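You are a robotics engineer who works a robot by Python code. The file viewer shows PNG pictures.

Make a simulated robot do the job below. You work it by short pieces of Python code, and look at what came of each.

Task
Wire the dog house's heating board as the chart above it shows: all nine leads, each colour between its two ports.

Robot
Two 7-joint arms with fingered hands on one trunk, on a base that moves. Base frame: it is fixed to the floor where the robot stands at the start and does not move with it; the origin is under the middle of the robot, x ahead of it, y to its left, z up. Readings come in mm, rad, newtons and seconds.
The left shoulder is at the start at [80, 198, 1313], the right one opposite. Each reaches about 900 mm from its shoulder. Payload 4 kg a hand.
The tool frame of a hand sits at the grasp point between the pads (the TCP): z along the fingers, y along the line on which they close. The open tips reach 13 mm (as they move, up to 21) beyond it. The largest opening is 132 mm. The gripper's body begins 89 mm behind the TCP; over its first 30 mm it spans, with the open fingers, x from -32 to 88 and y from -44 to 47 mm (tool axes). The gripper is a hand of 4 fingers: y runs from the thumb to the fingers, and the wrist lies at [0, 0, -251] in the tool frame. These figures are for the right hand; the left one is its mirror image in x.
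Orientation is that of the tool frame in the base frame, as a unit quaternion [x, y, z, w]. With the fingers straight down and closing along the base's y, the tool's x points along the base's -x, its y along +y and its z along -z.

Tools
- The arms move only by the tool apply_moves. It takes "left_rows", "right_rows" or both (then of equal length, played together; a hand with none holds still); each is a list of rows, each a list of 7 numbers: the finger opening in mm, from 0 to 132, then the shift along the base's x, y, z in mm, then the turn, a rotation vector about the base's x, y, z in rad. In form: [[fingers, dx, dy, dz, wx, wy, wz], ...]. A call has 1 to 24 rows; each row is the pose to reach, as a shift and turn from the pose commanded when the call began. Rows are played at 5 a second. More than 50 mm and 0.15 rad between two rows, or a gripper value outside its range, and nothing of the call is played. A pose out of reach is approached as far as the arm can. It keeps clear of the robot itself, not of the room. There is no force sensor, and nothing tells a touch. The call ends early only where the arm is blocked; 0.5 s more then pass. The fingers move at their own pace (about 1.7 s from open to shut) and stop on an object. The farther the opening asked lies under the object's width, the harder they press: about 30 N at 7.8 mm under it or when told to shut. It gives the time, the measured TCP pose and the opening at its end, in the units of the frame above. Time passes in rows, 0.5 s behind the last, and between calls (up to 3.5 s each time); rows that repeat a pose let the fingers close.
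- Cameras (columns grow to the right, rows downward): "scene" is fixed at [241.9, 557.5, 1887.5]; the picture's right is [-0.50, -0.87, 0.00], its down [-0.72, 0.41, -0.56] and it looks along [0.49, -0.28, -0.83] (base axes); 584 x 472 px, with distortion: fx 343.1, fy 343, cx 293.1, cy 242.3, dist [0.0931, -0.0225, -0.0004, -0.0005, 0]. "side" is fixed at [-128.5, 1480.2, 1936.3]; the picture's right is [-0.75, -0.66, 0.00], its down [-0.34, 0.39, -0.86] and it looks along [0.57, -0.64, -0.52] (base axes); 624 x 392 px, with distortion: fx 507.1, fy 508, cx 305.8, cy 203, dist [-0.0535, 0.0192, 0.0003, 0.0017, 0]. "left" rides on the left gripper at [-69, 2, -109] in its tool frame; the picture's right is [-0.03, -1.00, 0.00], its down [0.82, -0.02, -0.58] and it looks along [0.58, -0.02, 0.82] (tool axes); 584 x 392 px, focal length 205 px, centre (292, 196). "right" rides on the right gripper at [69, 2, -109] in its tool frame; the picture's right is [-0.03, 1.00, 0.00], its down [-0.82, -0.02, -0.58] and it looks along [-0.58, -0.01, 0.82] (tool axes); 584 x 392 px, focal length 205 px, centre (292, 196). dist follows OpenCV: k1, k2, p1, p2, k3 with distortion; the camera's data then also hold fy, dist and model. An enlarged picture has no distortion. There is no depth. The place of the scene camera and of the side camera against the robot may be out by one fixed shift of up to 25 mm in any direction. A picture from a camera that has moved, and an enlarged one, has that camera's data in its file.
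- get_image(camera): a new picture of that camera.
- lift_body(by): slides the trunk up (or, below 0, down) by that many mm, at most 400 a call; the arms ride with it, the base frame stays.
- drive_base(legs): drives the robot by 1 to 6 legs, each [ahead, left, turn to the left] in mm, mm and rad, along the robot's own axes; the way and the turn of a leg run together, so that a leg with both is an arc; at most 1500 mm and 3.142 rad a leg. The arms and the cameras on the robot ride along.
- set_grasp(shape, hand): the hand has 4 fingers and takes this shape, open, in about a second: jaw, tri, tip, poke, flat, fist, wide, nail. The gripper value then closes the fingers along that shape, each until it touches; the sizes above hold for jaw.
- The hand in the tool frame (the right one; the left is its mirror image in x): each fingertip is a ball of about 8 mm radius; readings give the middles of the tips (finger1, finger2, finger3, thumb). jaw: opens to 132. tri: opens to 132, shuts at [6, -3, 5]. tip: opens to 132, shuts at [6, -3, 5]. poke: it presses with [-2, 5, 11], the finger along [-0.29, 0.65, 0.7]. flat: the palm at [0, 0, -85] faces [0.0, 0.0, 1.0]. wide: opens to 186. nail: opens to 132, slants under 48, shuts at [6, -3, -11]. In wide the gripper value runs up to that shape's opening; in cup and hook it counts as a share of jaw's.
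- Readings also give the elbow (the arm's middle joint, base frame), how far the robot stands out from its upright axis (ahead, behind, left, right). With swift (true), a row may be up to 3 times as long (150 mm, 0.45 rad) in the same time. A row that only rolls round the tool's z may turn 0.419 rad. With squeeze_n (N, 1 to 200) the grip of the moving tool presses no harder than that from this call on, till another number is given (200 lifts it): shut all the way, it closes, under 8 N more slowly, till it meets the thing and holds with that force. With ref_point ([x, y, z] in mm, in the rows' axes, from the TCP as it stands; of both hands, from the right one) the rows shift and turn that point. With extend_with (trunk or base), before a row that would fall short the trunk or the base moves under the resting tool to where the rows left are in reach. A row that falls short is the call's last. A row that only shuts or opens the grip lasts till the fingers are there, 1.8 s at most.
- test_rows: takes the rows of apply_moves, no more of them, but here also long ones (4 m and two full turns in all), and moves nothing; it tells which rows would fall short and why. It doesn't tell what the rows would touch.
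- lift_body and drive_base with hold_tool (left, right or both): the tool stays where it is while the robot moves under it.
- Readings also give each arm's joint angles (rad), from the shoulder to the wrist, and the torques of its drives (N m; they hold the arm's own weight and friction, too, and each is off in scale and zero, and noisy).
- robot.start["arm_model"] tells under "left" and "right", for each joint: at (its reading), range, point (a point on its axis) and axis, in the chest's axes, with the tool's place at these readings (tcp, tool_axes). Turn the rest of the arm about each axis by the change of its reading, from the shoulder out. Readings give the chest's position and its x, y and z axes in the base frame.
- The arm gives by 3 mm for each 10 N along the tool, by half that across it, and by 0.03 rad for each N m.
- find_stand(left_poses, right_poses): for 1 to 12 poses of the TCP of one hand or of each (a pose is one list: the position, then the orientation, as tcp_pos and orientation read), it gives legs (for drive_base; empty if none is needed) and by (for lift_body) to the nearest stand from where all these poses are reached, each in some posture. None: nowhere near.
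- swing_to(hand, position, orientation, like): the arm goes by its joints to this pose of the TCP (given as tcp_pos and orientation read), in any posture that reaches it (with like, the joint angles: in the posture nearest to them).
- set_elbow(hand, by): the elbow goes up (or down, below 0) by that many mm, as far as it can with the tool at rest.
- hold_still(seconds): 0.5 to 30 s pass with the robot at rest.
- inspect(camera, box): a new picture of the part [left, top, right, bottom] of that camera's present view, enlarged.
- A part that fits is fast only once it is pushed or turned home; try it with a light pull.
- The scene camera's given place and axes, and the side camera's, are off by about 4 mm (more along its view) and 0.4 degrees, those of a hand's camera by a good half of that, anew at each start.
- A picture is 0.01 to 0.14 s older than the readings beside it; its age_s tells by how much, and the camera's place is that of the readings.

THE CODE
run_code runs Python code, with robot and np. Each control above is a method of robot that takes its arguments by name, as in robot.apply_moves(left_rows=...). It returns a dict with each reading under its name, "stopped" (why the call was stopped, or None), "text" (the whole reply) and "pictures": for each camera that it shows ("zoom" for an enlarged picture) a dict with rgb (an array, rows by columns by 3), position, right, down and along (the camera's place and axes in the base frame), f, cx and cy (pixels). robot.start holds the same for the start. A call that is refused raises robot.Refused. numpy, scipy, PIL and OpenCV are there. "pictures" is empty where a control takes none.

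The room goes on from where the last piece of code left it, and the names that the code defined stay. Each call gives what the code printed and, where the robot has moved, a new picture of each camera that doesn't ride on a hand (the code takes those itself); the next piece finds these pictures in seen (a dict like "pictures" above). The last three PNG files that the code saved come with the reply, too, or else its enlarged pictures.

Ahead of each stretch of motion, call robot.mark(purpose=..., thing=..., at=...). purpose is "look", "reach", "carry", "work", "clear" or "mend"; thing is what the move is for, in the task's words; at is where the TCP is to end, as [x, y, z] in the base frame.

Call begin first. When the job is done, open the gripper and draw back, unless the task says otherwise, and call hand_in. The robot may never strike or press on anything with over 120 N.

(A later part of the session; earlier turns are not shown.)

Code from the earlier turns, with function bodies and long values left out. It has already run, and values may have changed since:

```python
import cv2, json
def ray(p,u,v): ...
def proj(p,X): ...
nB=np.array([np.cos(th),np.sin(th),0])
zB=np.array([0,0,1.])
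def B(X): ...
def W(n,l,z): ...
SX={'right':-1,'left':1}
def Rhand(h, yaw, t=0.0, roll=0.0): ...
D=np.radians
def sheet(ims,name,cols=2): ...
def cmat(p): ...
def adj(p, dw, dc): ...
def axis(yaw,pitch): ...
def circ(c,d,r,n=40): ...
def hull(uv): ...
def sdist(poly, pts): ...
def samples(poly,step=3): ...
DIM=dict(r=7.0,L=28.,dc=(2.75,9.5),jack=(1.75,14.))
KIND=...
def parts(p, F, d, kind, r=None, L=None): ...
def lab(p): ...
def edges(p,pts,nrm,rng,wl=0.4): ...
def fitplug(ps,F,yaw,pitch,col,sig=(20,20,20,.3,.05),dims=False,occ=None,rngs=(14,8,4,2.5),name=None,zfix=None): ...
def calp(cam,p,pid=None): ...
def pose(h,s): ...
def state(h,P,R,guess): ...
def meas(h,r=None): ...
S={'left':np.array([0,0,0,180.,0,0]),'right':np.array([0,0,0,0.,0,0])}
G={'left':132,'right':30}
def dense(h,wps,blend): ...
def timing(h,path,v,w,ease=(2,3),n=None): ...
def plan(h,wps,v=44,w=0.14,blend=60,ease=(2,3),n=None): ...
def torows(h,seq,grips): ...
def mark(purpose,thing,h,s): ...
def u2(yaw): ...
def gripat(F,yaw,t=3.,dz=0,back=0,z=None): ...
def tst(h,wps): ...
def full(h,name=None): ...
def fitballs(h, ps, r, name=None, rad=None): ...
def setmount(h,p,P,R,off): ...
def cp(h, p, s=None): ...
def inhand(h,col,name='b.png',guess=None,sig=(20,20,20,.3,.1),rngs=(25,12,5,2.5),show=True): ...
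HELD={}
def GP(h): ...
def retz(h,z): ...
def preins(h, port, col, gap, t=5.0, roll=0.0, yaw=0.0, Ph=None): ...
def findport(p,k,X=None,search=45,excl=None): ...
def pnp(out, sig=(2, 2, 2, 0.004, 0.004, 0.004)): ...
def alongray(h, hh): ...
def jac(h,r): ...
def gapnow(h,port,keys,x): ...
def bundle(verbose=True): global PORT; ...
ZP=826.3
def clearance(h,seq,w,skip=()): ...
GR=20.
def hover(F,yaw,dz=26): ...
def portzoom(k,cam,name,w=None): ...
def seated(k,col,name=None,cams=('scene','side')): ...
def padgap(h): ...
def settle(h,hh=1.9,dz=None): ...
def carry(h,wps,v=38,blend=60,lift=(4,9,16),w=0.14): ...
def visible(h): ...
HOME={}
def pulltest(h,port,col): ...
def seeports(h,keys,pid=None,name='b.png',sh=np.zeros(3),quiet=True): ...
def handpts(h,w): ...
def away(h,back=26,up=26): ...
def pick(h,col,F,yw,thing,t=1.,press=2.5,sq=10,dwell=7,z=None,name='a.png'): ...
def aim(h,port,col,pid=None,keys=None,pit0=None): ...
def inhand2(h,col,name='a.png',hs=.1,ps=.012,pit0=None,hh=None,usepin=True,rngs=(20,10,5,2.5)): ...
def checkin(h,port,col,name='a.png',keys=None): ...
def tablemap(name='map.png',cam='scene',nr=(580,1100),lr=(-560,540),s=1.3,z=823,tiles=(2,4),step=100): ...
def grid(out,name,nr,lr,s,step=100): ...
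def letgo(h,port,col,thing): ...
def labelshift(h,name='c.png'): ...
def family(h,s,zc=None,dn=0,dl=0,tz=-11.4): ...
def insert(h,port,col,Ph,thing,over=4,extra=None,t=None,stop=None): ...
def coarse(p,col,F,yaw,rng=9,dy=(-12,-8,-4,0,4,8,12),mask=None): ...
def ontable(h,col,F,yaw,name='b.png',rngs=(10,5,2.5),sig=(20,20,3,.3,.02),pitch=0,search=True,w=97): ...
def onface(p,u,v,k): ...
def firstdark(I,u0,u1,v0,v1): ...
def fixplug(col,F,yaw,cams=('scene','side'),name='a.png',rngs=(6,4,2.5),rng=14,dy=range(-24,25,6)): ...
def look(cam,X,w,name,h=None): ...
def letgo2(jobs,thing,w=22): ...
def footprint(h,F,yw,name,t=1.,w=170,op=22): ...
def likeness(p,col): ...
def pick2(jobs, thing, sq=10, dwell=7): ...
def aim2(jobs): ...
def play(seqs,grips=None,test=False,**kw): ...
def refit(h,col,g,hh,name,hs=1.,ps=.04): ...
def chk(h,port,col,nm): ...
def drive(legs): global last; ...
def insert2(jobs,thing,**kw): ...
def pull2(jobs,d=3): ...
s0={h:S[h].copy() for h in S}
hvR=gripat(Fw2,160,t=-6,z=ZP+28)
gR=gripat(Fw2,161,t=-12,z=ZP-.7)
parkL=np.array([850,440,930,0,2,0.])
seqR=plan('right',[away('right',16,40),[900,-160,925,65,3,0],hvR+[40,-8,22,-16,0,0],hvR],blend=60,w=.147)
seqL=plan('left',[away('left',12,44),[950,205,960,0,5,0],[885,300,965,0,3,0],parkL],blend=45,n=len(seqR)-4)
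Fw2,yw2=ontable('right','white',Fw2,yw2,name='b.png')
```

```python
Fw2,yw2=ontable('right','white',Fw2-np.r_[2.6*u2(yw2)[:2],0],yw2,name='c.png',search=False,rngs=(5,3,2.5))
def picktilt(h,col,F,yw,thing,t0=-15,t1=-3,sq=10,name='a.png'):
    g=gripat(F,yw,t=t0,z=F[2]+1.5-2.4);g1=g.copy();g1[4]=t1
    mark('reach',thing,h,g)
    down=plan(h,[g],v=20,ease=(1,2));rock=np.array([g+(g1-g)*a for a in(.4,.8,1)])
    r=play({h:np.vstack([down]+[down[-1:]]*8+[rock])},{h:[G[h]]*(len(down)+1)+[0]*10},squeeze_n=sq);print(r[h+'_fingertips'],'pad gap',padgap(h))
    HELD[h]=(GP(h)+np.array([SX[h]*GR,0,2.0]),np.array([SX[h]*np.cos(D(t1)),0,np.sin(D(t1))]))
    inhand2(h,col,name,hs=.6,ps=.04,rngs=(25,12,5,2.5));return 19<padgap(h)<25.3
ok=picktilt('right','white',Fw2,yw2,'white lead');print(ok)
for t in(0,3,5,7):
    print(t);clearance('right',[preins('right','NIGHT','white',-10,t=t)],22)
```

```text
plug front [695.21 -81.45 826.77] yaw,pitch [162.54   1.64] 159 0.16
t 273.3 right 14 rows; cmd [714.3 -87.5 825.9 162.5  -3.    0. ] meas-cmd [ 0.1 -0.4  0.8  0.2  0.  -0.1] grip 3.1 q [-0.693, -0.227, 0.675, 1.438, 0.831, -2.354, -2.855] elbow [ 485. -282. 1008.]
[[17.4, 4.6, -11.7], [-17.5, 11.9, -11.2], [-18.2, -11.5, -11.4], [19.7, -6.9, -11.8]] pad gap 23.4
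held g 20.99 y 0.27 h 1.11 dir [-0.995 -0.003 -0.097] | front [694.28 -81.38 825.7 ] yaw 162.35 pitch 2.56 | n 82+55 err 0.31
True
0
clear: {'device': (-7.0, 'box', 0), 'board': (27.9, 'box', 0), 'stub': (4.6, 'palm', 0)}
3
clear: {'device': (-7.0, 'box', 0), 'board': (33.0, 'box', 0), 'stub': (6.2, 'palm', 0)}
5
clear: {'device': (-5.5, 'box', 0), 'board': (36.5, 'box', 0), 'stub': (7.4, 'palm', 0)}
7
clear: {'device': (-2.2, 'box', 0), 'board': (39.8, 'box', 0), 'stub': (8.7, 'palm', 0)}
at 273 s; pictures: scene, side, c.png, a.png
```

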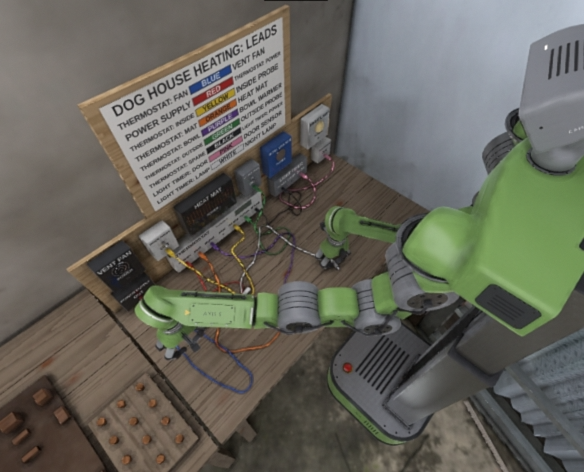

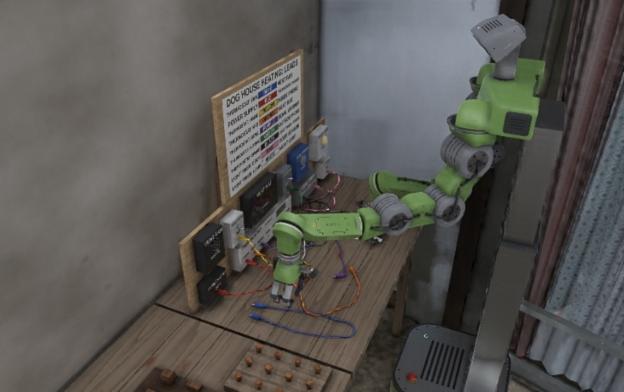

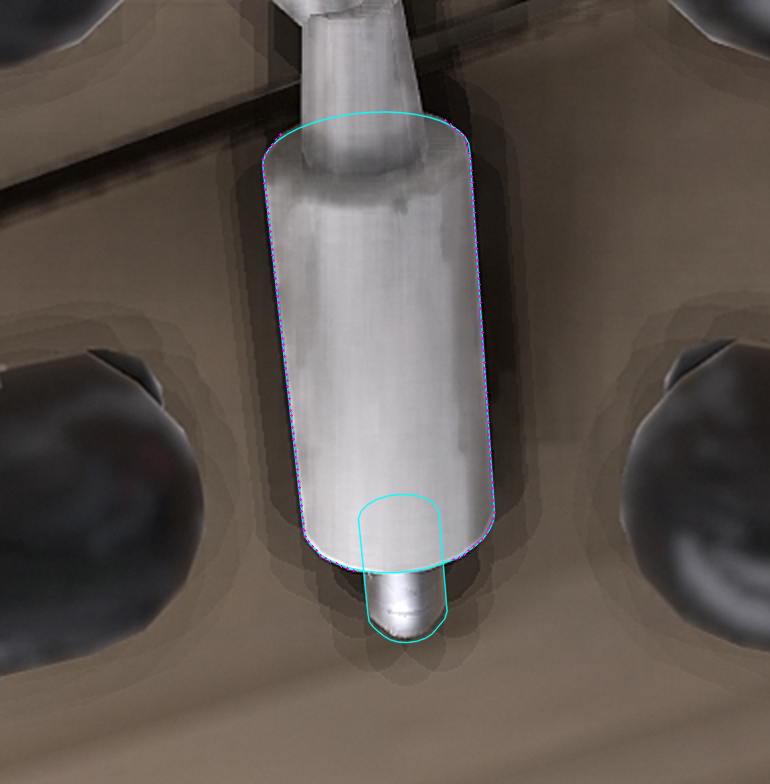

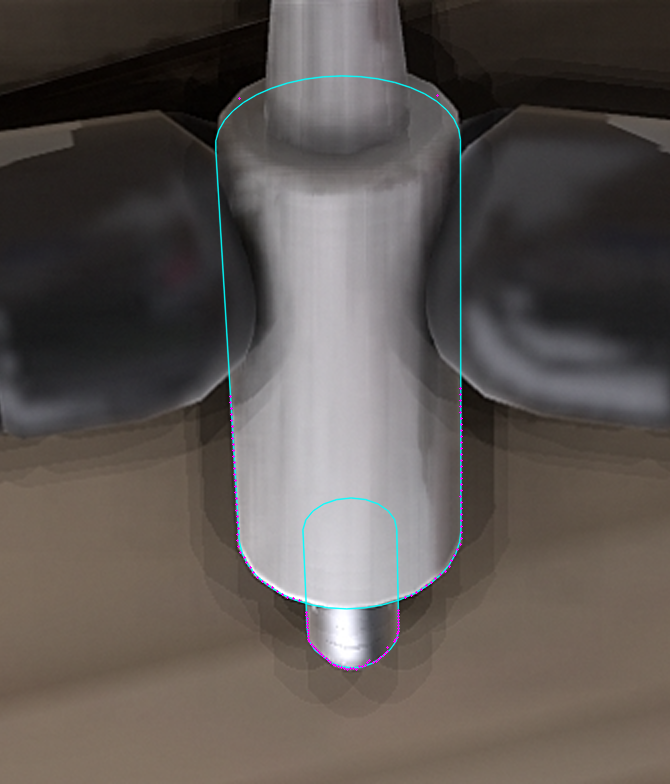

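```python
s=S['right'].copy();s1=s.copy();s1[2]=824.9;s1[4]=1.5
r=play({'right':np.array([(s+s1)/2,s1])});print(padgap('right'))
Ft,dt=HELD['right'];inhand2('right','white','a.png',hs=.3,hh=1.1,ps=.06,pit0=-.02)
nm,A=handpts('right',22)
for ro in(0,-25,-35,-45,-55,25,35,45):
    for t in(3,6,9):
        print(ro,t,end=' ');clearance('right',[preins('right','NIGHT','white',-10,t=t,roll=ro)],20)
sheet([look('scene',(1077,-409,1030),40,'z',40)['rgb'],look('side',(1077,-409,1030),40,'z',40)['rgb']],'c.png',2)
```

```text
t 274.1 right 2 rows; cmd [714.3 -87.5 824.9 162.5   1.5   0. ] meas-cmd [ 0.5 -1.2  3.6  0.2 -0.2 -0.1] grip 3.0 q [-0.651, -0.206, 0.698, 1.379, 0.932, -2.402, -2.845] elbow [ 497. -277. 1011.]
23.4
held g 20.29 y 0.28 h 0.99 dir [-0.998 -0.007 -0.066] | front [694.94 -81.53 825.78] yaw 162.16 pitch 5.29 | n 81+50 err 0.23
0 3 clear: {'device': (-7.0, 'box', 0), 'board': (32.5, 'box', 0), 'stub': (6.5, 'palm', 0)}
0 6 clear: {'device': (-4.4, 'box', 0), 'board': (37.6, 'box', 0), 'stub': (8.3, 'palm', 0)}
0 9 clear: {'device': (0.7, 'box', 0), 'stub': (10.3, 'palm', 0)}
-25 3 clear: {'device': (-7.0, 'box', 0), 'board': (32.5, 'box', 0), 'stub': (1.2, 'finger', 0)}
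-25 6 clear: {'device': (-4.4, 'box', 0), 'board': (37.6, 'box', 0), 'stub': (3.2, 'finger', 0)}
-25 9 clear: {'device': (0.7, 'box', 0), 'stub': (5.3, 'finger', 0)}
-35 3 clear: {'device': (-7.0, 'box', 0), 'board': (32.5, 'box', 0), 'stub': (-1.1, 'finger', 0)}
-35 6 clear: {'device': (-4.4, 'box', 0), 'board': (37.6, 'box', 0), 'stub': (0.8, 'finger', 0)}
-35 9 clear: {'device': (0.7, 'box', 0), 'stub': (2.7, 'finger', 0)}
-45 3 clear: {'device': (-0.5, 'box', 0), 'board': (32.5, 'box', 0), 'stub': (-2.4, 'finger', 0)}
-45 6 clear: {'device': (-0.3, 'box', 0), 'board': (37.6, 'box', 0), 'stub': (-0.7, 'finger', 0)}
-45 9 clear: {'device': (2.6, 'box', 0), 'stub': (1.0, 'finger', 0)}
-55 3 clear: {'device': (1.2, 'link6', 0), 'board': (32.5, 'box', 0), 'stub': (-5.3, 'finger', 0)}
-55 6 clear: {'device': (10.4, 'box', 0), 'board': (37.6, 'box', 0), 'stub': (-3.8, 'finger', 0)}
-55 9 clear: {'device': (11.3, 'box', 0), 'stub': (-2.4, 'finger', 0)}
25 3 clear: {'device': (-7.0, 'box', 0), 'board': (32.5, 'box', 0), 'stub': (2.1, 'finger', 0)}
25 6 clear: {'device': (-4.4, 'box', 0), 'board': (37.6, 'box', 0), 'stub': (4.1, 'finger', 0)}
25 9 clear: {'device': (0.7, 'box', 0), 'stub': (6.2, 'finger', 0)}
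35 3 clear: {'device': (-7.0, 'box', 0), 'board': (32.5, 'box', 0), 'stub': (-0.1, 'finger', 0)}
35 6 clear: {'device': (-4.4, 'box', 0), 'board': (37.6, 'box', 0), 'stub': (1.8, 'finger', 0)}
35 9 clear: {'device': (0.7, 'box', 0), 'stub': (3.8, 'finger', 0)}
45 3 clear: {'device': (-0.3, 'box', 0), 'board': (32.5, 'box', 0), 'stub': (-2.4, 'finger', 0)}
45 6 clear: {'device': (-0.1, 'box', 0), 'board': (37.6, 'box', 0), 'stub': (-0.6, 'finger', 0)}
45 9 clear: {'device': (2.7, 'box', 0), 'stub': (1.2, 'finger', 0)}
at 274 s; pictures: scene, side, a.png, c.png
```

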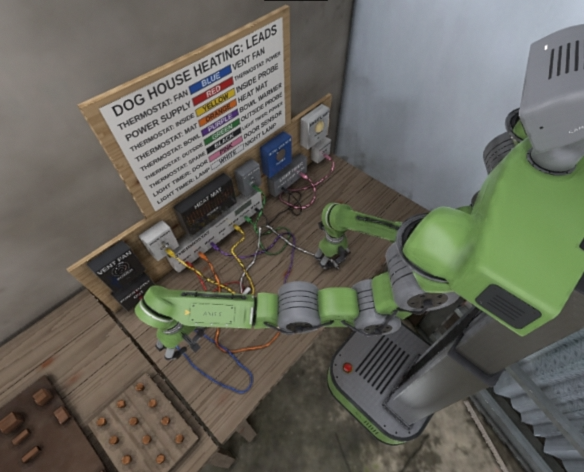

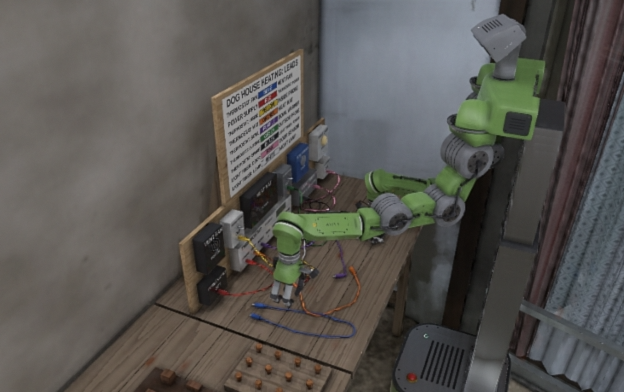

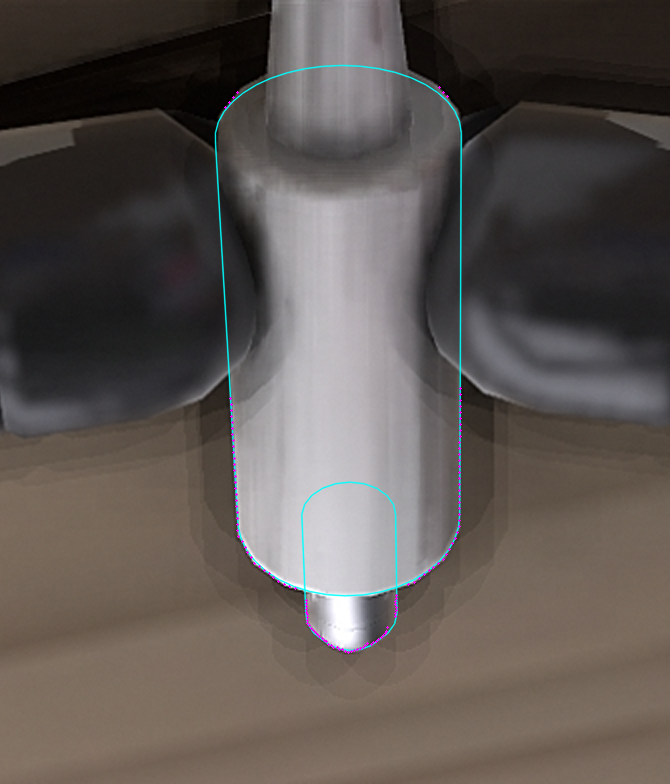

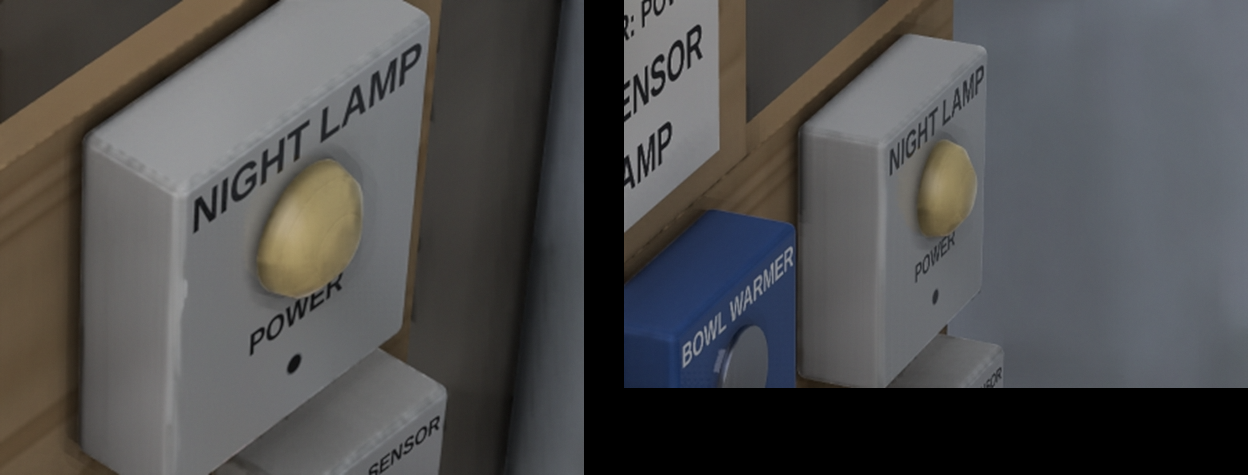

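```python
seq=carry('right',[[770,-130,880,135,2,0],[850,-300,925,80,2,0],[875,-470,965,42,3,0],[880,-565,1000,25,4,0]],blend=70,v=40)
sh=W(434,-326,1328);print(len(seq),[int(np.linalg.norm(pose('right',s)[0]-251*pose('right',s)[1][:,2]-sh)) for s in seq])
r=play({'right':seq},test=True)
if 'every row' in r['text']:
    mark('carry','white lead','right',seq[-1]);r=play({'right':seq});print(padgap('right'))
    tablemap('map.png','scene');tablemap('map2.png','side');full('right','c.png')
```

```text
23 [461, 458, 455, 453, 450, 448, 446, 442, 439, 436, 435, 435, 437, 439, 441, 443, 447, 454, 462, 472, 482, 490, 494]
23 rows; every row is in reach
right fingertips at the last pose, as now bent (base frame): [[981.0, -298.0, 998.0], [1002.0, -267.0, 1001.0], [1018.0, -285.0, 1001.0], [987.0, -306.0, 998.0]]
t 279.8 right 23 rows; cmd [ 880. -565. 1000.   25.    4.    0.] meas-cmd [ 0.4  0.5  1.4  0.1 -0.3 -0.1] grip 2.2 q [0.548, 0.12, 1.274, 0.604, 1.093, -2.562, -1.503] elbow [ 597. -428. 1146.]
24.7
at 280 s; pictures: scene, side, map.png, map2.png, c.png
```

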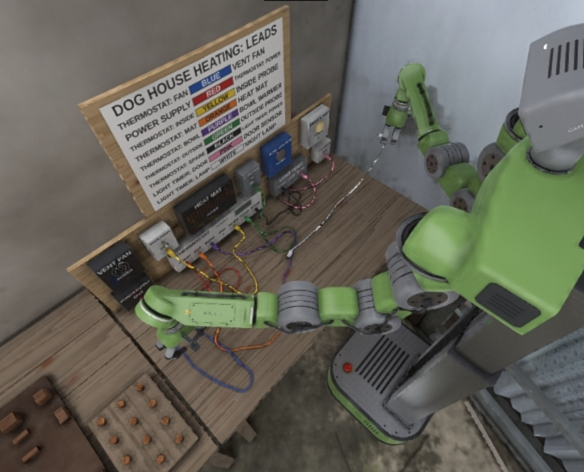

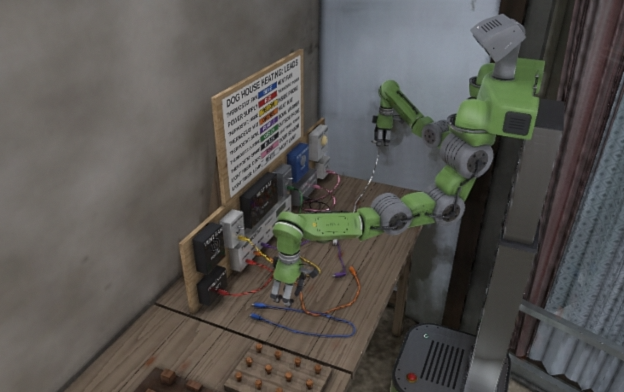

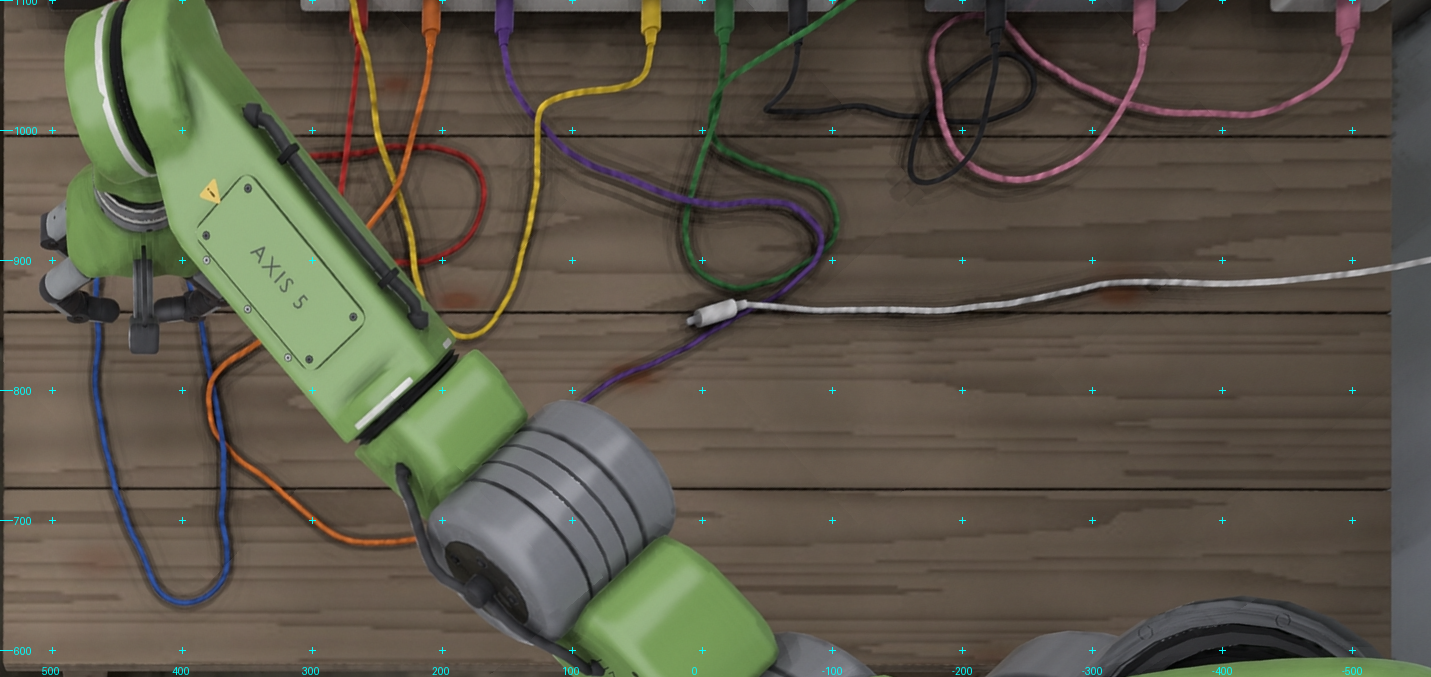

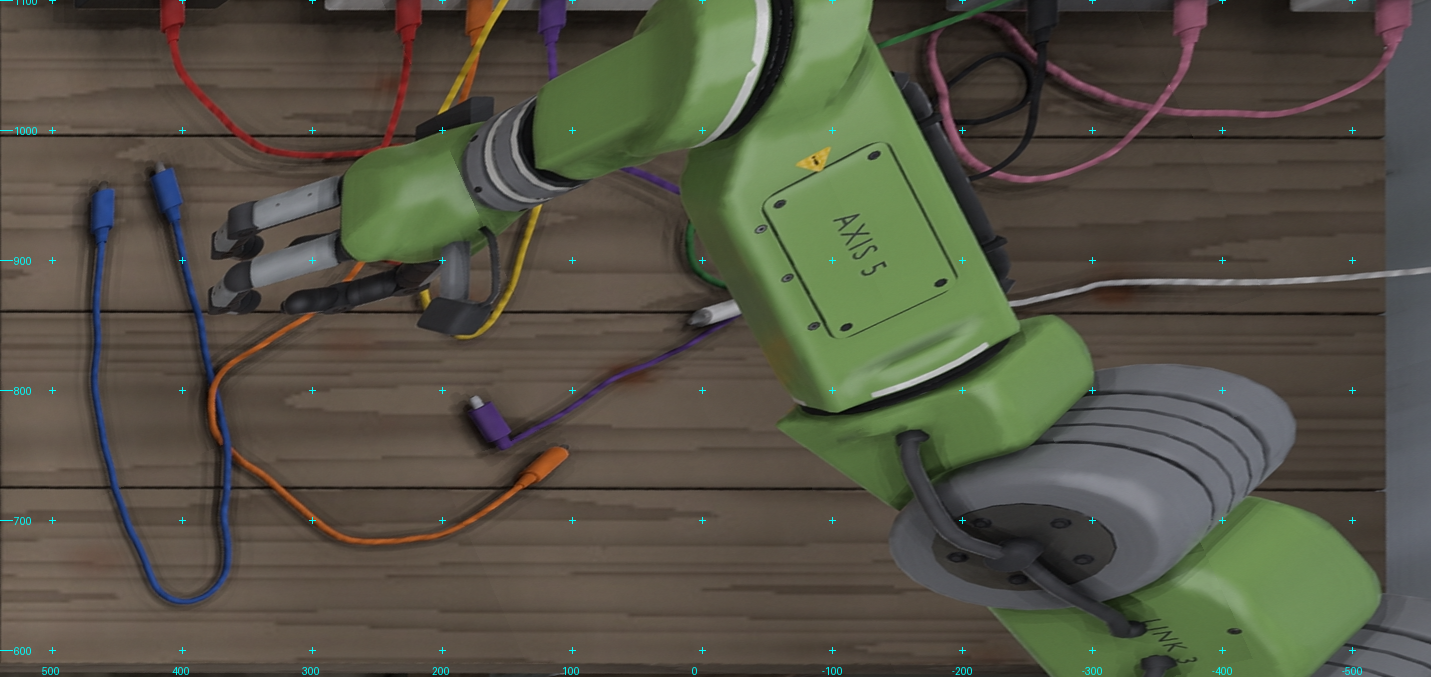

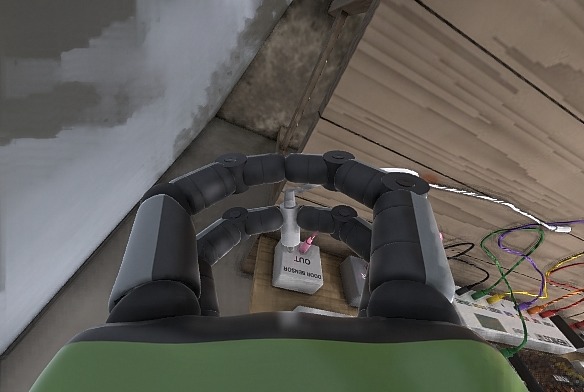

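```python
inhand2('right','white','a.png',hs=.3,hh=1.1,ps=.06,pit0=HELD['right'][1][2])
top=np.array([975,-600,1120,12,10,-25.]);family('right',top)
piR=preins('right','NIGHT','white',14,t=6)
seq=plan('right',[[925,-592,1075,18,8,-14],top,[990,-500,1040,4,7,-10],piR+[-22,-8,4,0,0,0],piR],blend=[40,18,50,20],v=42)
print(len(seq),seq[:,2].max());clearance('right',seq,6)
nm,A=handpts('right',6);print('nearest to side wall (base y)',min(((pose('right',s)[0]+A[:,:3]@pose('right',s)[1].T)[:,1]-A[:,3]).min() for s in seq))
play({'right':seq},test=True);
```

```text
held g 19.55 y 0.15 h 1.13 dir [-0.984 -0.003 -0.179] | front [ 897.2  -556.88 1003.7 ] yaw 24.85 pitch 14.30 | n 96+61 err 0.48
    [ 0.39  0.34  1.43  0.3   0.44 -2.05 -1.6 ] J3 [ 486. -348. 1149.] J4 [ 632. -408. 1218.]
    [ 0.39  0.37  1.21  0.6   0.53 -2.21 -1.53] J3 [ 490. -349. 1151.] J4 [ 645. -413. 1188.]
    [ 0.39  0.45  0.93  0.9   0.64 -2.38 -1.44] J3 [ 502. -354. 1156.] J4 [ 661. -419. 1160.]
    [ 0.39  0.59  0.59  1.2   0.77 -2.57 -1.32] J3 [ 520. -362. 1168.] J4 [ 677. -426. 1136.]
    [ 0.39  0.79  0.16  1.5   1.67 -3.53 -0.44] J3 [ 544. -372. 1189.] J4 [ 690. -431. 1120.]
    [ 0.39  1.08 -0.42  1.8   1.63 -3.49 -0.48] J3 [ 571. -383. 1228.] J4 [ 693. -432. 1117.]
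12 1104.7124091951573
clear: {'device': (18.2, 'box', 11), 'stub': (22.8, 'box', 11)}
nearest to side wall (base y) -359.30178010533473
12 rows; every row is in reach
right fingertips at the last pose, as now bent (base frame): [[1076.0, -88.0, 974.0], [1108.0, -70.0, 977.0], [1115.0, -93.0, 977.0], [1078.0, -99.0, 974.0]]
at 280 s; pictures: scene, side, a.png
```

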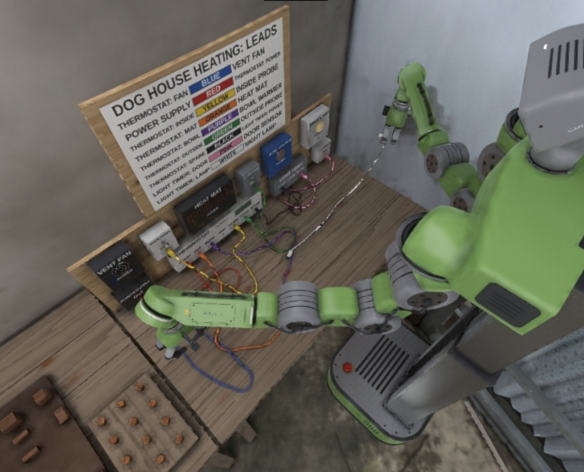

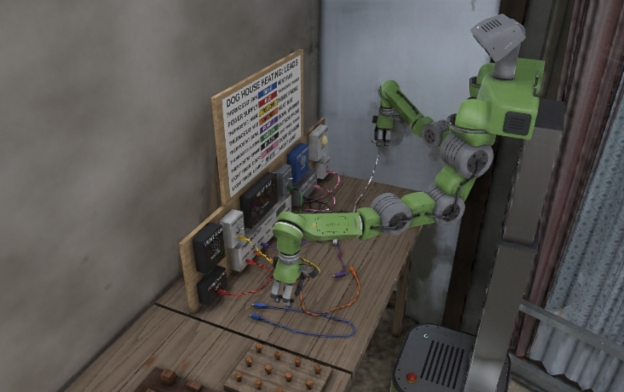

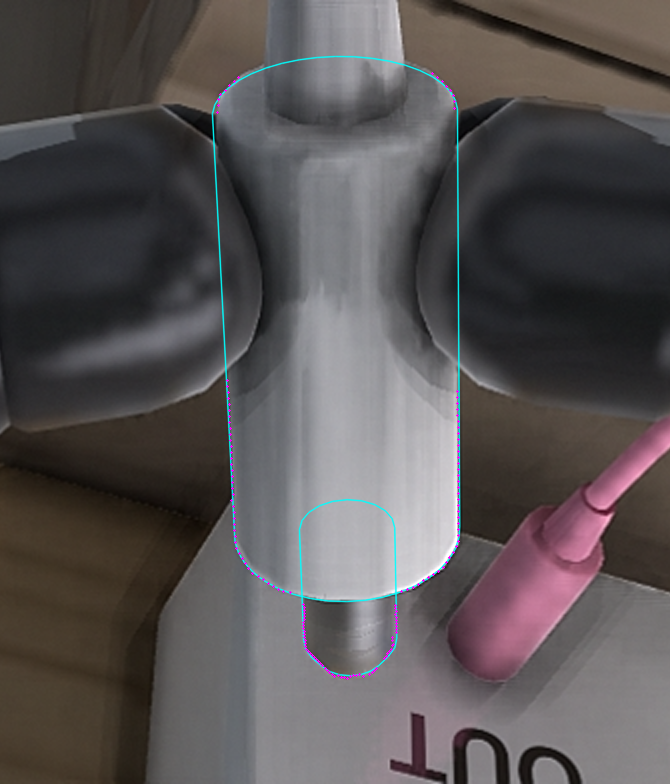

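```python
top=np.array([978,-606,1130,12,8,-32.])
piR=preins('right','NIGHT','white',16,t=3)
seq=plan('right',[[925,-592,1075,18,6,-20],top,[990,-500,1040,4,5,-14],piR+[-22,-8,4,0,0,0],piR],blend=[40,14,50,20],v=42)
print(len(seq),seq[:,2].max());clearance('right',seq,6)
print('nearest to side wall (base y)',min(((pose('right',s)[0]+A[:,:3]@pose('right',s)[1].T)[:,1]-A[:,3]).min() for s in seq))
mark('carry','white lead','right',piR);r=play({'right':seq},squeeze_n=13);print(padgap('right'))
inhand2('right','white','a.png',hs=.3,hh=1.2,ps=.08,pit0=HELD['right'][1][2])
p0=HELD['right'][1][2];inhand2('right','white','a.png',hs=.4,hh=1.2,ps=.1,pit0=p0,rngs=(5,2.5,2))
full('right','c.png');o=seeports('right',visible('right'),'r5',name=None);T=pnp(o);Ph=T(PORT['NIGHT'])
p,c=o['NIGHT'];o_,d=ray(p,*c);Ph=o_+d*((Ph-o_)@d);print(B(Ph),B(PORT['NIGHT']))
tablemap('map.png','scene')
```

```text
13 1120.9300921416677
clear: {'device': (15.2, 'box', 12), 'stub': (21.4, 'box', 12)}
nearest to side wall (base y) -358.2152237989309
t 282.9 right 13 rows; cmd [1033.  -409.1  979.1    0.     3.     0. ] meas-cmd [ 1.6  1.  -0.9  0.1 -0.3  0.1] grip 1.5 q [0.147, 0.618, 0.827, 0.351, 0.77, -2.175, -0.958] elbow [ 700. -366. 1188.]
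20.8
held g 19.45 y 0.19 h 1.33 dir [-0.991 -0.01  -0.132] | front [1052.16 -409.11  981.33] yaw -0.55 pitch 10.60 | n 76+62 err 0.54
held g 19.51 y 0.19 h 1.38 dir [-0.991 -0.009 -0.132] | front [1052.22 -409.12  981.27] yaw -0.55 pitch 10.56 | n 76+60 err 0.47
ports seen ['L_LAMP', 'BOWLW', 'NIGHT'] missed []
pnp shift [-3.1   3.05  1.95] turn [-0.003 -0.001 -0.007] res px [ 0.6  0.2 -0.1 -0.3 -0.2  0.1]
[1073.803 -407.212  986.658] [1076.814 -409.049  984.51 ]
at 283 s; pictures: scene, side, a.png, c.png, map.png
```

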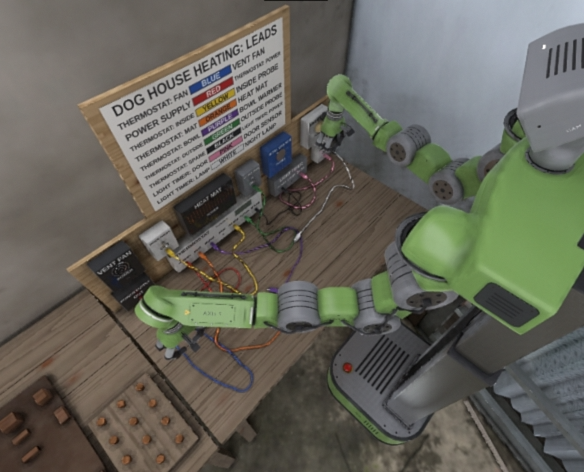

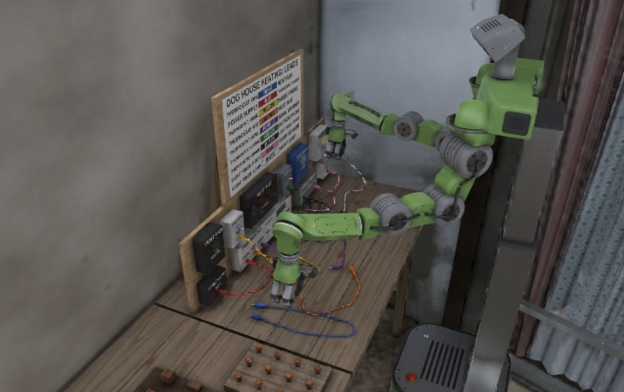

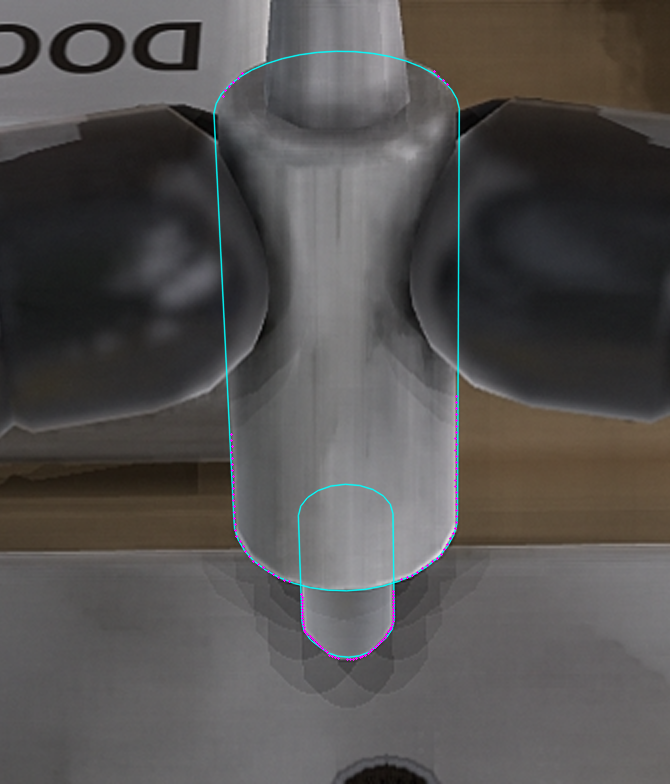

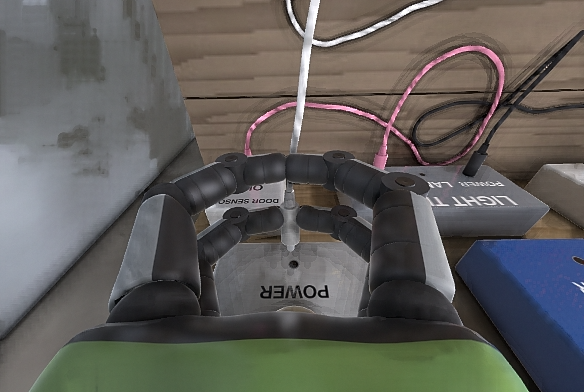

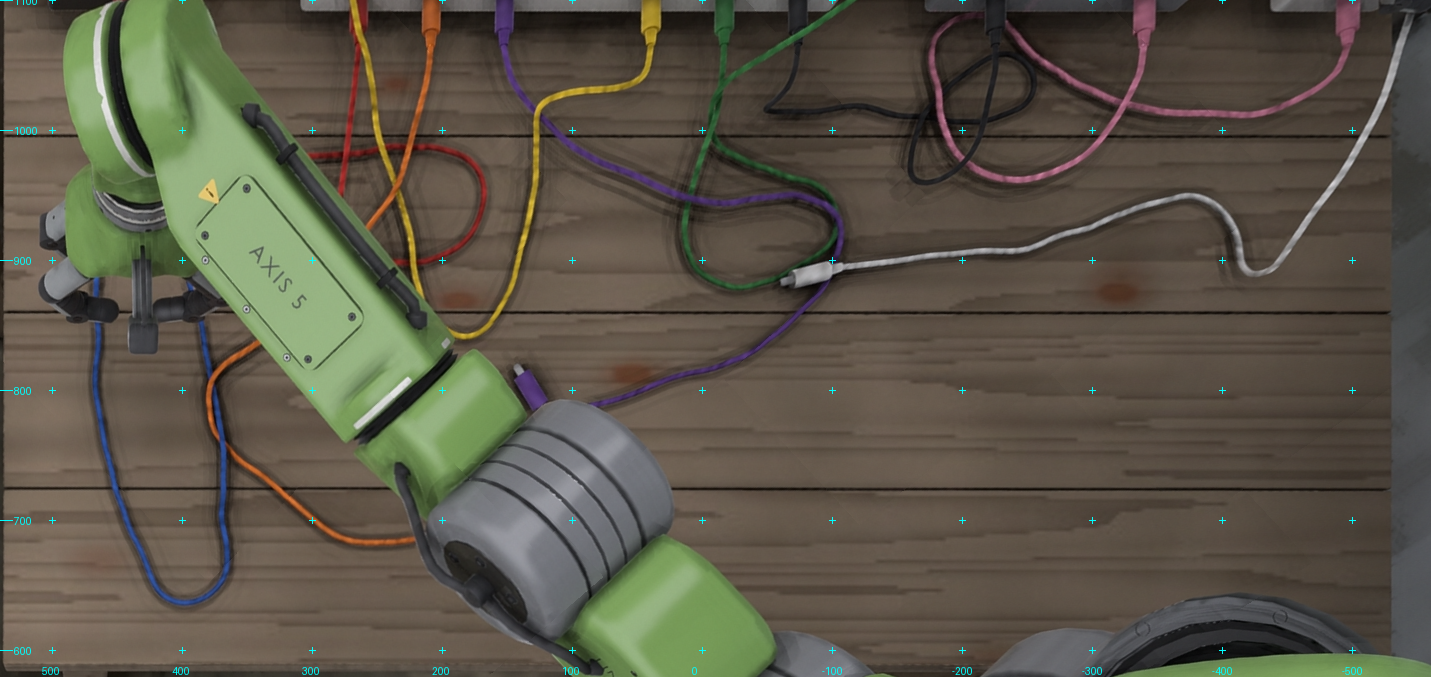

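```python
H0=HELD['right']
for hh in(1.5,3.5,5):
    HELD['right']=H0;alongray('right',hh);inhand2('right','white',None,hs=3,hh=hh,ps=.15,pit0=-.13,rngs=(6,3,2))
HELD['right']=H0
ims=[]
for c in('scene','side'):
    p=calp(c,look(c,(1058,-409,984),20,'z',16));im=p['rgb'].copy()
    P,R=pose('right',meas('right'));Fw=P+R@H0[0];d=R@H0[1]
    for poly in parts(p,Fw,d,'dc')[:2]: cv2.polylines(im,[np.round(poly*16).astype(np.int32)],True,(0,255,255),1,cv2.LINE_AA,4)
    u,v=proj(p,PORT['NIGHT'])[0];cv2.circle(im,(int(u),int(v)),2,(255,0,0),-1);ims+=[p['rgb'],im]
sheet(ims,'c.png',2)
```

```text
held g 20.23 y 0.17 h 2.30 dir [-0.99  -0.009 -0.144] | front [1052.93 -409.14  980.73] yaw -0.55 pitch 11.27 | n 77+62 err 0.39
held g 20.41 y 0.15 h 2.52 dir [-0.989 -0.008 -0.146] | front [1053.11 -409.15  980.59] yaw -0.50 pitch 11.39 | n 77+62 err 0.35
held g 20.73 y 0.11 h 2.82 dir [-0.989 -0.007 -0.146] | front [1053.44 -409.16  980.35] yaw -0.42 pitch 11.40 | n 74+62 err 0.15
at 283 s; pictures: c.png
```

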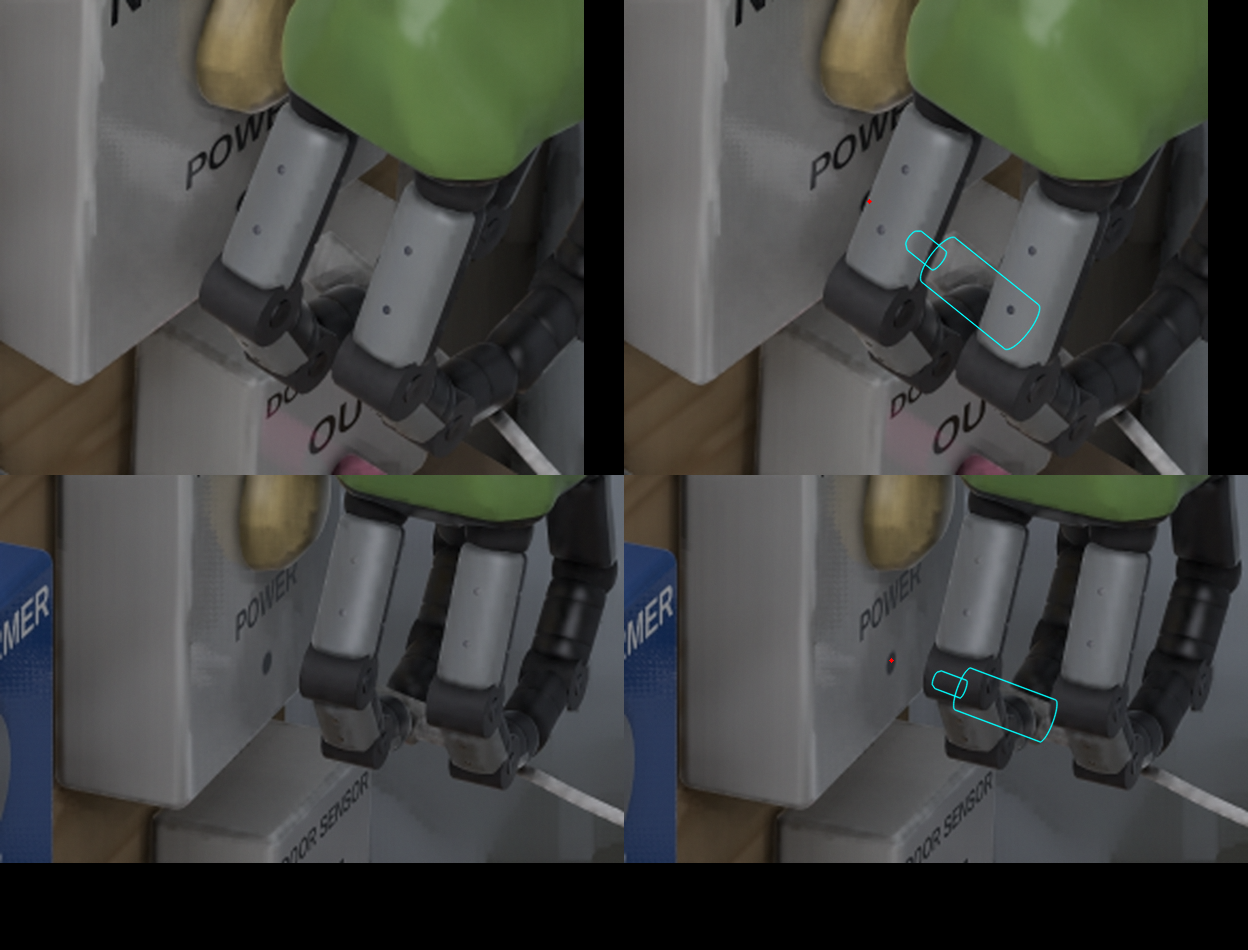

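```python
h='right';HELD[h]=H0;alongray(h,3.);inhand2(h,'white',None,hs=1,hh=2.9,ps=.1,pit0=-.146,rngs=(4,2))
def insramp(h,col,Ph,t0,t1,over=5,extra=None):
    Ft,dt=HELD[h];pl=DIM[KIND[col]][1];s=S[h];roll=s[5]
    f=lambda y:B(Rhand(h,D(y),D(t0),D(roll))@dt)[1];yaw=s[3]-f(s[3])/((f(s[3]+.1)-f(s[3]))/.1)
    rel=Ft-GP(h);g=rel@dt;o=rel-g*dt;p0=-np.degrees(np.arcsin(dt[2]))
    ex=float(np.clip(.3*(p0+t1),.4,3.)) if extra is None else extra
    def at(depth,t,lev,e=1):
        R=Rhand(h,D(yaw),D(t),D(roll));a=D((p0+min(t,t0+1))*(1-lev));dd=nB*np.cos(a)+zB*np.sin(a)
        return np.r_[B(Ph+depth*nB+zB*1.5*np.sin(a)-(g+pl)*dd-R@o+zB*ex*e*lev),yaw,t,roll]
    m=lambda a:t0+(t1-t0)*a
    st=[(-7,t0-1,0),(-3,t0-.5,0),(0,t0,0),(2.5,m(.15),0.05),(3.7,m(.4),.4),(4.7,m(.65),.8),(5.8,m(.88),1),(pl,t1,1),(pl+over,t1,1,.7)]
    seq=np.array([at(*x) for x in st]);HOME[h]=at(pl,t1,1,.3);print(np.vstack([s,seq]).round(1));clearance(h,seq[:-1],6);return seq
Ph=W(1074.5,-407.2,986.0);seq=insramp(h,'white',Ph,4,10.5)
mark('work','white lead',h,seq[-1]);r=play({h:seq});print(r['right_joint torques'],'short by',HOME[h][0]-meas(h)[0],padgap(h))
chk(h,'NIGHT','white','a.png');sheet(seated('NIGHT','white'),'c.png',4)
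```

```text
held g 20.46 y 0.16 h 2.62 dir [-0.989 -0.009 -0.148] | front [1053.16 -409.15  980.55] yaw -0.54 pitch 11.54 | n 78+63 err 0.35
[[1033.  -409.1  979.1    0.     3.     0. ]
 [1038.5 -407.4  983.     0.5    3.     0. ]
 [1042.5 -407.4  982.8    0.5    3.5    0. ]
 [1045.6 -407.4  982.5    0.5    4.     0. ]
 [1048.1 -407.4  982.5    0.5    5.     0. ]
 [1048.7 -407.4  985.8    0.5    6.6    0. ]
 [1049.4 -407.4  989.6    0.5    8.2    0. ]
 [1050.4 -407.4  991.5    0.5    9.7    0. ]
 [1053.6 -407.4  991.4    0.5   10.5    0. ]
 [1058.6 -407.4  990.5    0.5   10.5    0. ]]
clear: {'device': (3.6, 'box', 3), 'stub': (15.9, 'palm', 3)}
t 285.2 right 9 rows; cmd [1058.6 -407.4  990.5    0.5   10.5    0. ] meas-cmd [-3.3 -1.  -2.7 -0.2 -0.4 -0.2] grip 1.0 q [0.145, 0.581, 0.817, 0.445, 0.719, -2.054, -1.03] elbow [ 697. -365. 1172.]
[-0.99, 29.8, 14.12, 9.38, 0.44, 1.6, 0.16] short by -1.653357570479102 21.5
held g 21.03 y 0.64 h 2.57 dir [-0.983 -0.021  0.184] | front [1080.07 -406.96  987.98] yaw -0.64 pitch -0.10 | n 54+0 err 0.45
ports seen ['L_LAMP'] missed ['BOWLW']
pnp shift [1.37 2.15 2.25] turn [ 0.001 -0.001  0.   ] res px [-0. -0.]
front to port [-1.85  0.15 -1.16]
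right torques [-0.99, 29.8, 14.12, 9.38, 0.44, 1.6, 0.16]
at 285 s; pictures: scene, side, a.png, c.png
```

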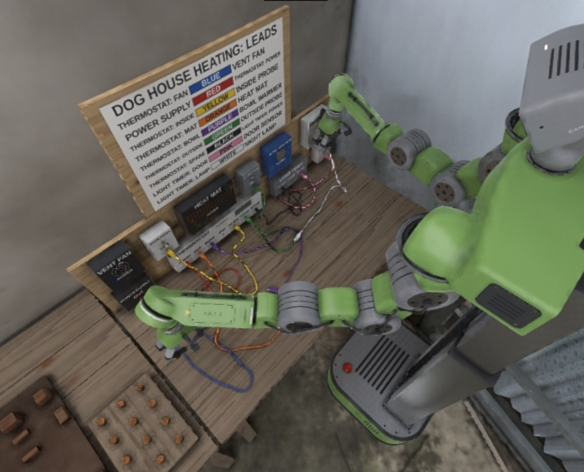

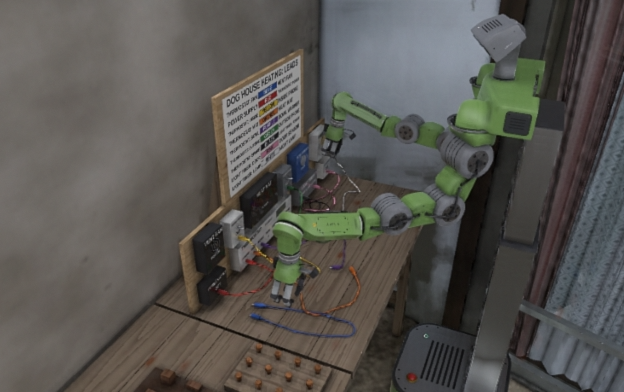

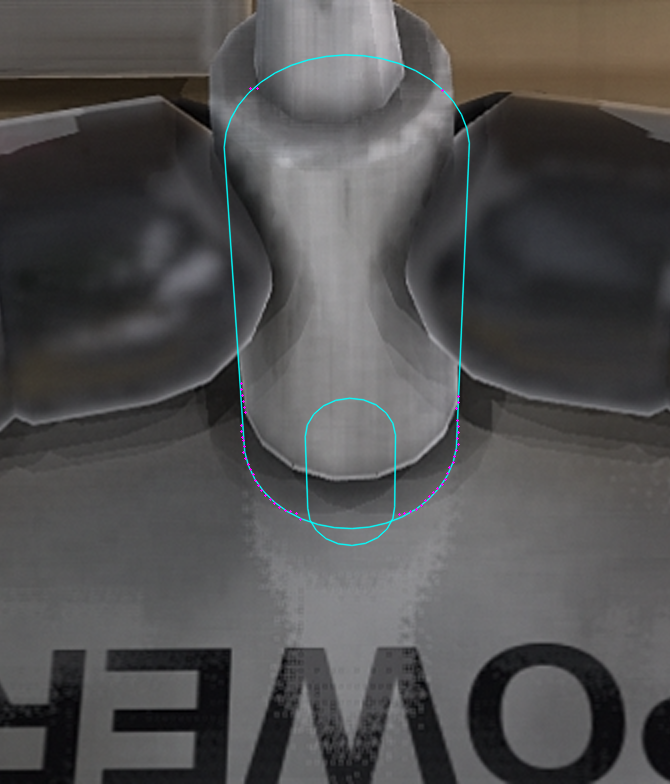

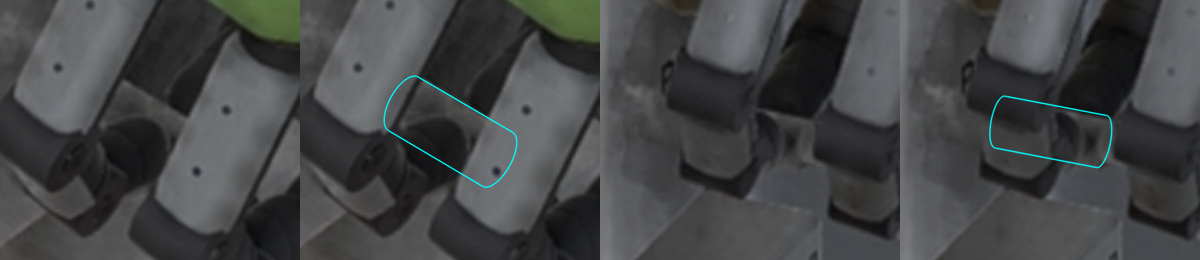

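```python
Fw=refit(h,'white',18.3,3.3,'a.png',hs=.8,ps=.03)
o=seeports(h,[k for k in visible(h) if k!='NIGHT'],None,name=None)
if o: T=pnp(o,sig=(6,3,3,.003,.003,.003));print('front to port',B(T(PORT['NIGHT'])-Fw).round(2))
print('meas-cmd',(meas(h)-S[h]).round(1))
```

```text
held g 16.96 y 0.08 h 3.42 dir [-0.983  0.016  0.18 ] | front [1076.16 -406.84  987.22] yaw 1.47 pitch 0.11 | n 56+0 err 0.28
ports seen ['L_LAMP'] missed ['BOWLW']
pnp shift [1.37 2.15 2.25] turn [ 0.001 -0.001  0.   ] res px [-0. -0.]
front to port [ 2.06  0.03 -0.4 ]
meas-cmd [-3.3 -1.  -2.7 -0.2 -0.4 -0.2]
at 285 s; pictures: a.png
```

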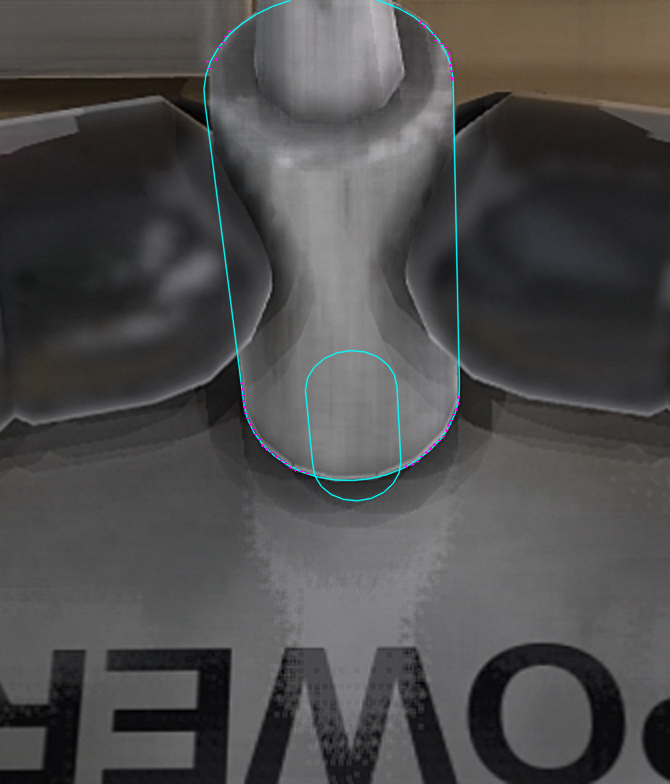

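```python
def regrip(h,tg,thing,port,col,gap,sq=18,over=7):
    un=S[h]+[-3.5,0,-1.2,0,0,0];mark('mend',thing,h,tg)
    r=play({h:np.array([un,un,(un+tg)/2,tg,tg]+[tg]*7)},{h:[19]*5+[0]*7},squeeze_n=sq);print(padgap(h))
    Fw=refit(h,col,21,.3,'b.png',hs=.5);e=B(Fw)-S[h][:3];print('front from grip',e.round(1))
    HOME[h]=S[h]+[gap,0,0,0,0,0];mark('work',thing,h,HOME[h]);m0=meas(h)
    r=play({h:np.array([HOME[h],HOME[h]+[over*.6,0,-.3,0,0,0],HOME[h]+[over,0,-.6,0,0,0]])});print('moved',(meas(h)-m0).round(1))
    chk(h,port,col,'a.png')
regrip('right',np.array([1051.1,-407.4,986.0,0,10.5,0]),'white lead','NIGHT','white',2.4)
```

```text
t 288.9 right 12 rows; cmd [1051.1 -407.4  986.     0.    10.5    0. ] meas-cmd [-0.2  0.7 -1.1  0.  -0.2 -0.2] grip 3.3 q [0.145, 0.529, 0.86, 0.469, 0.724, -2.065, -1.016] elbow [ 686. -365. 1169.]
22.7
held g 23.08 y 0.29 h 0.34 dir [-0.985 -0.015  0.172] | front [1074.24 -407.46  985.91] yaw -0.86 pitch 0.61 | n 67+0 err 0.23
front from grip [23.1 -0.1 -0.1]
t 290.0 right 3 rows; cmd [1060.5 -407.4  985.4    0.    10.5    0. ] meas-cmd [-5.4 -0.6 -1.2  0.2  0.  -0.2] grip 3.5 q [0.143, 0.576, 0.808, 0.452, 0.705, -2.035, -1.033] elbow [ 693. -364. 1172.]
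moved [ 4.1 -1.3 -0.7  0.1  0.2 -0. ]
held g 22.53 y 0.40 h 0.28 dir [-0.985 -0.002  0.171] | front [1083.08 -407.05  985.37] yaw -0.11 pitch 0.63 | n 59+0 err 0.24
ports seen ['L_LAMP'] missed []
pnp shift [4.57 1.16 2.62] turn [ 0.001 -0.001 -0.   ] res px [-0. -0.]
front to port [-1.65 -0.78  1.84]
right torques [-1.28, 32.6, 14.85, 10.41, 0.59, 3.16, 0.24]
at 290 s; pictures: scene, side, b.png, a.png
```

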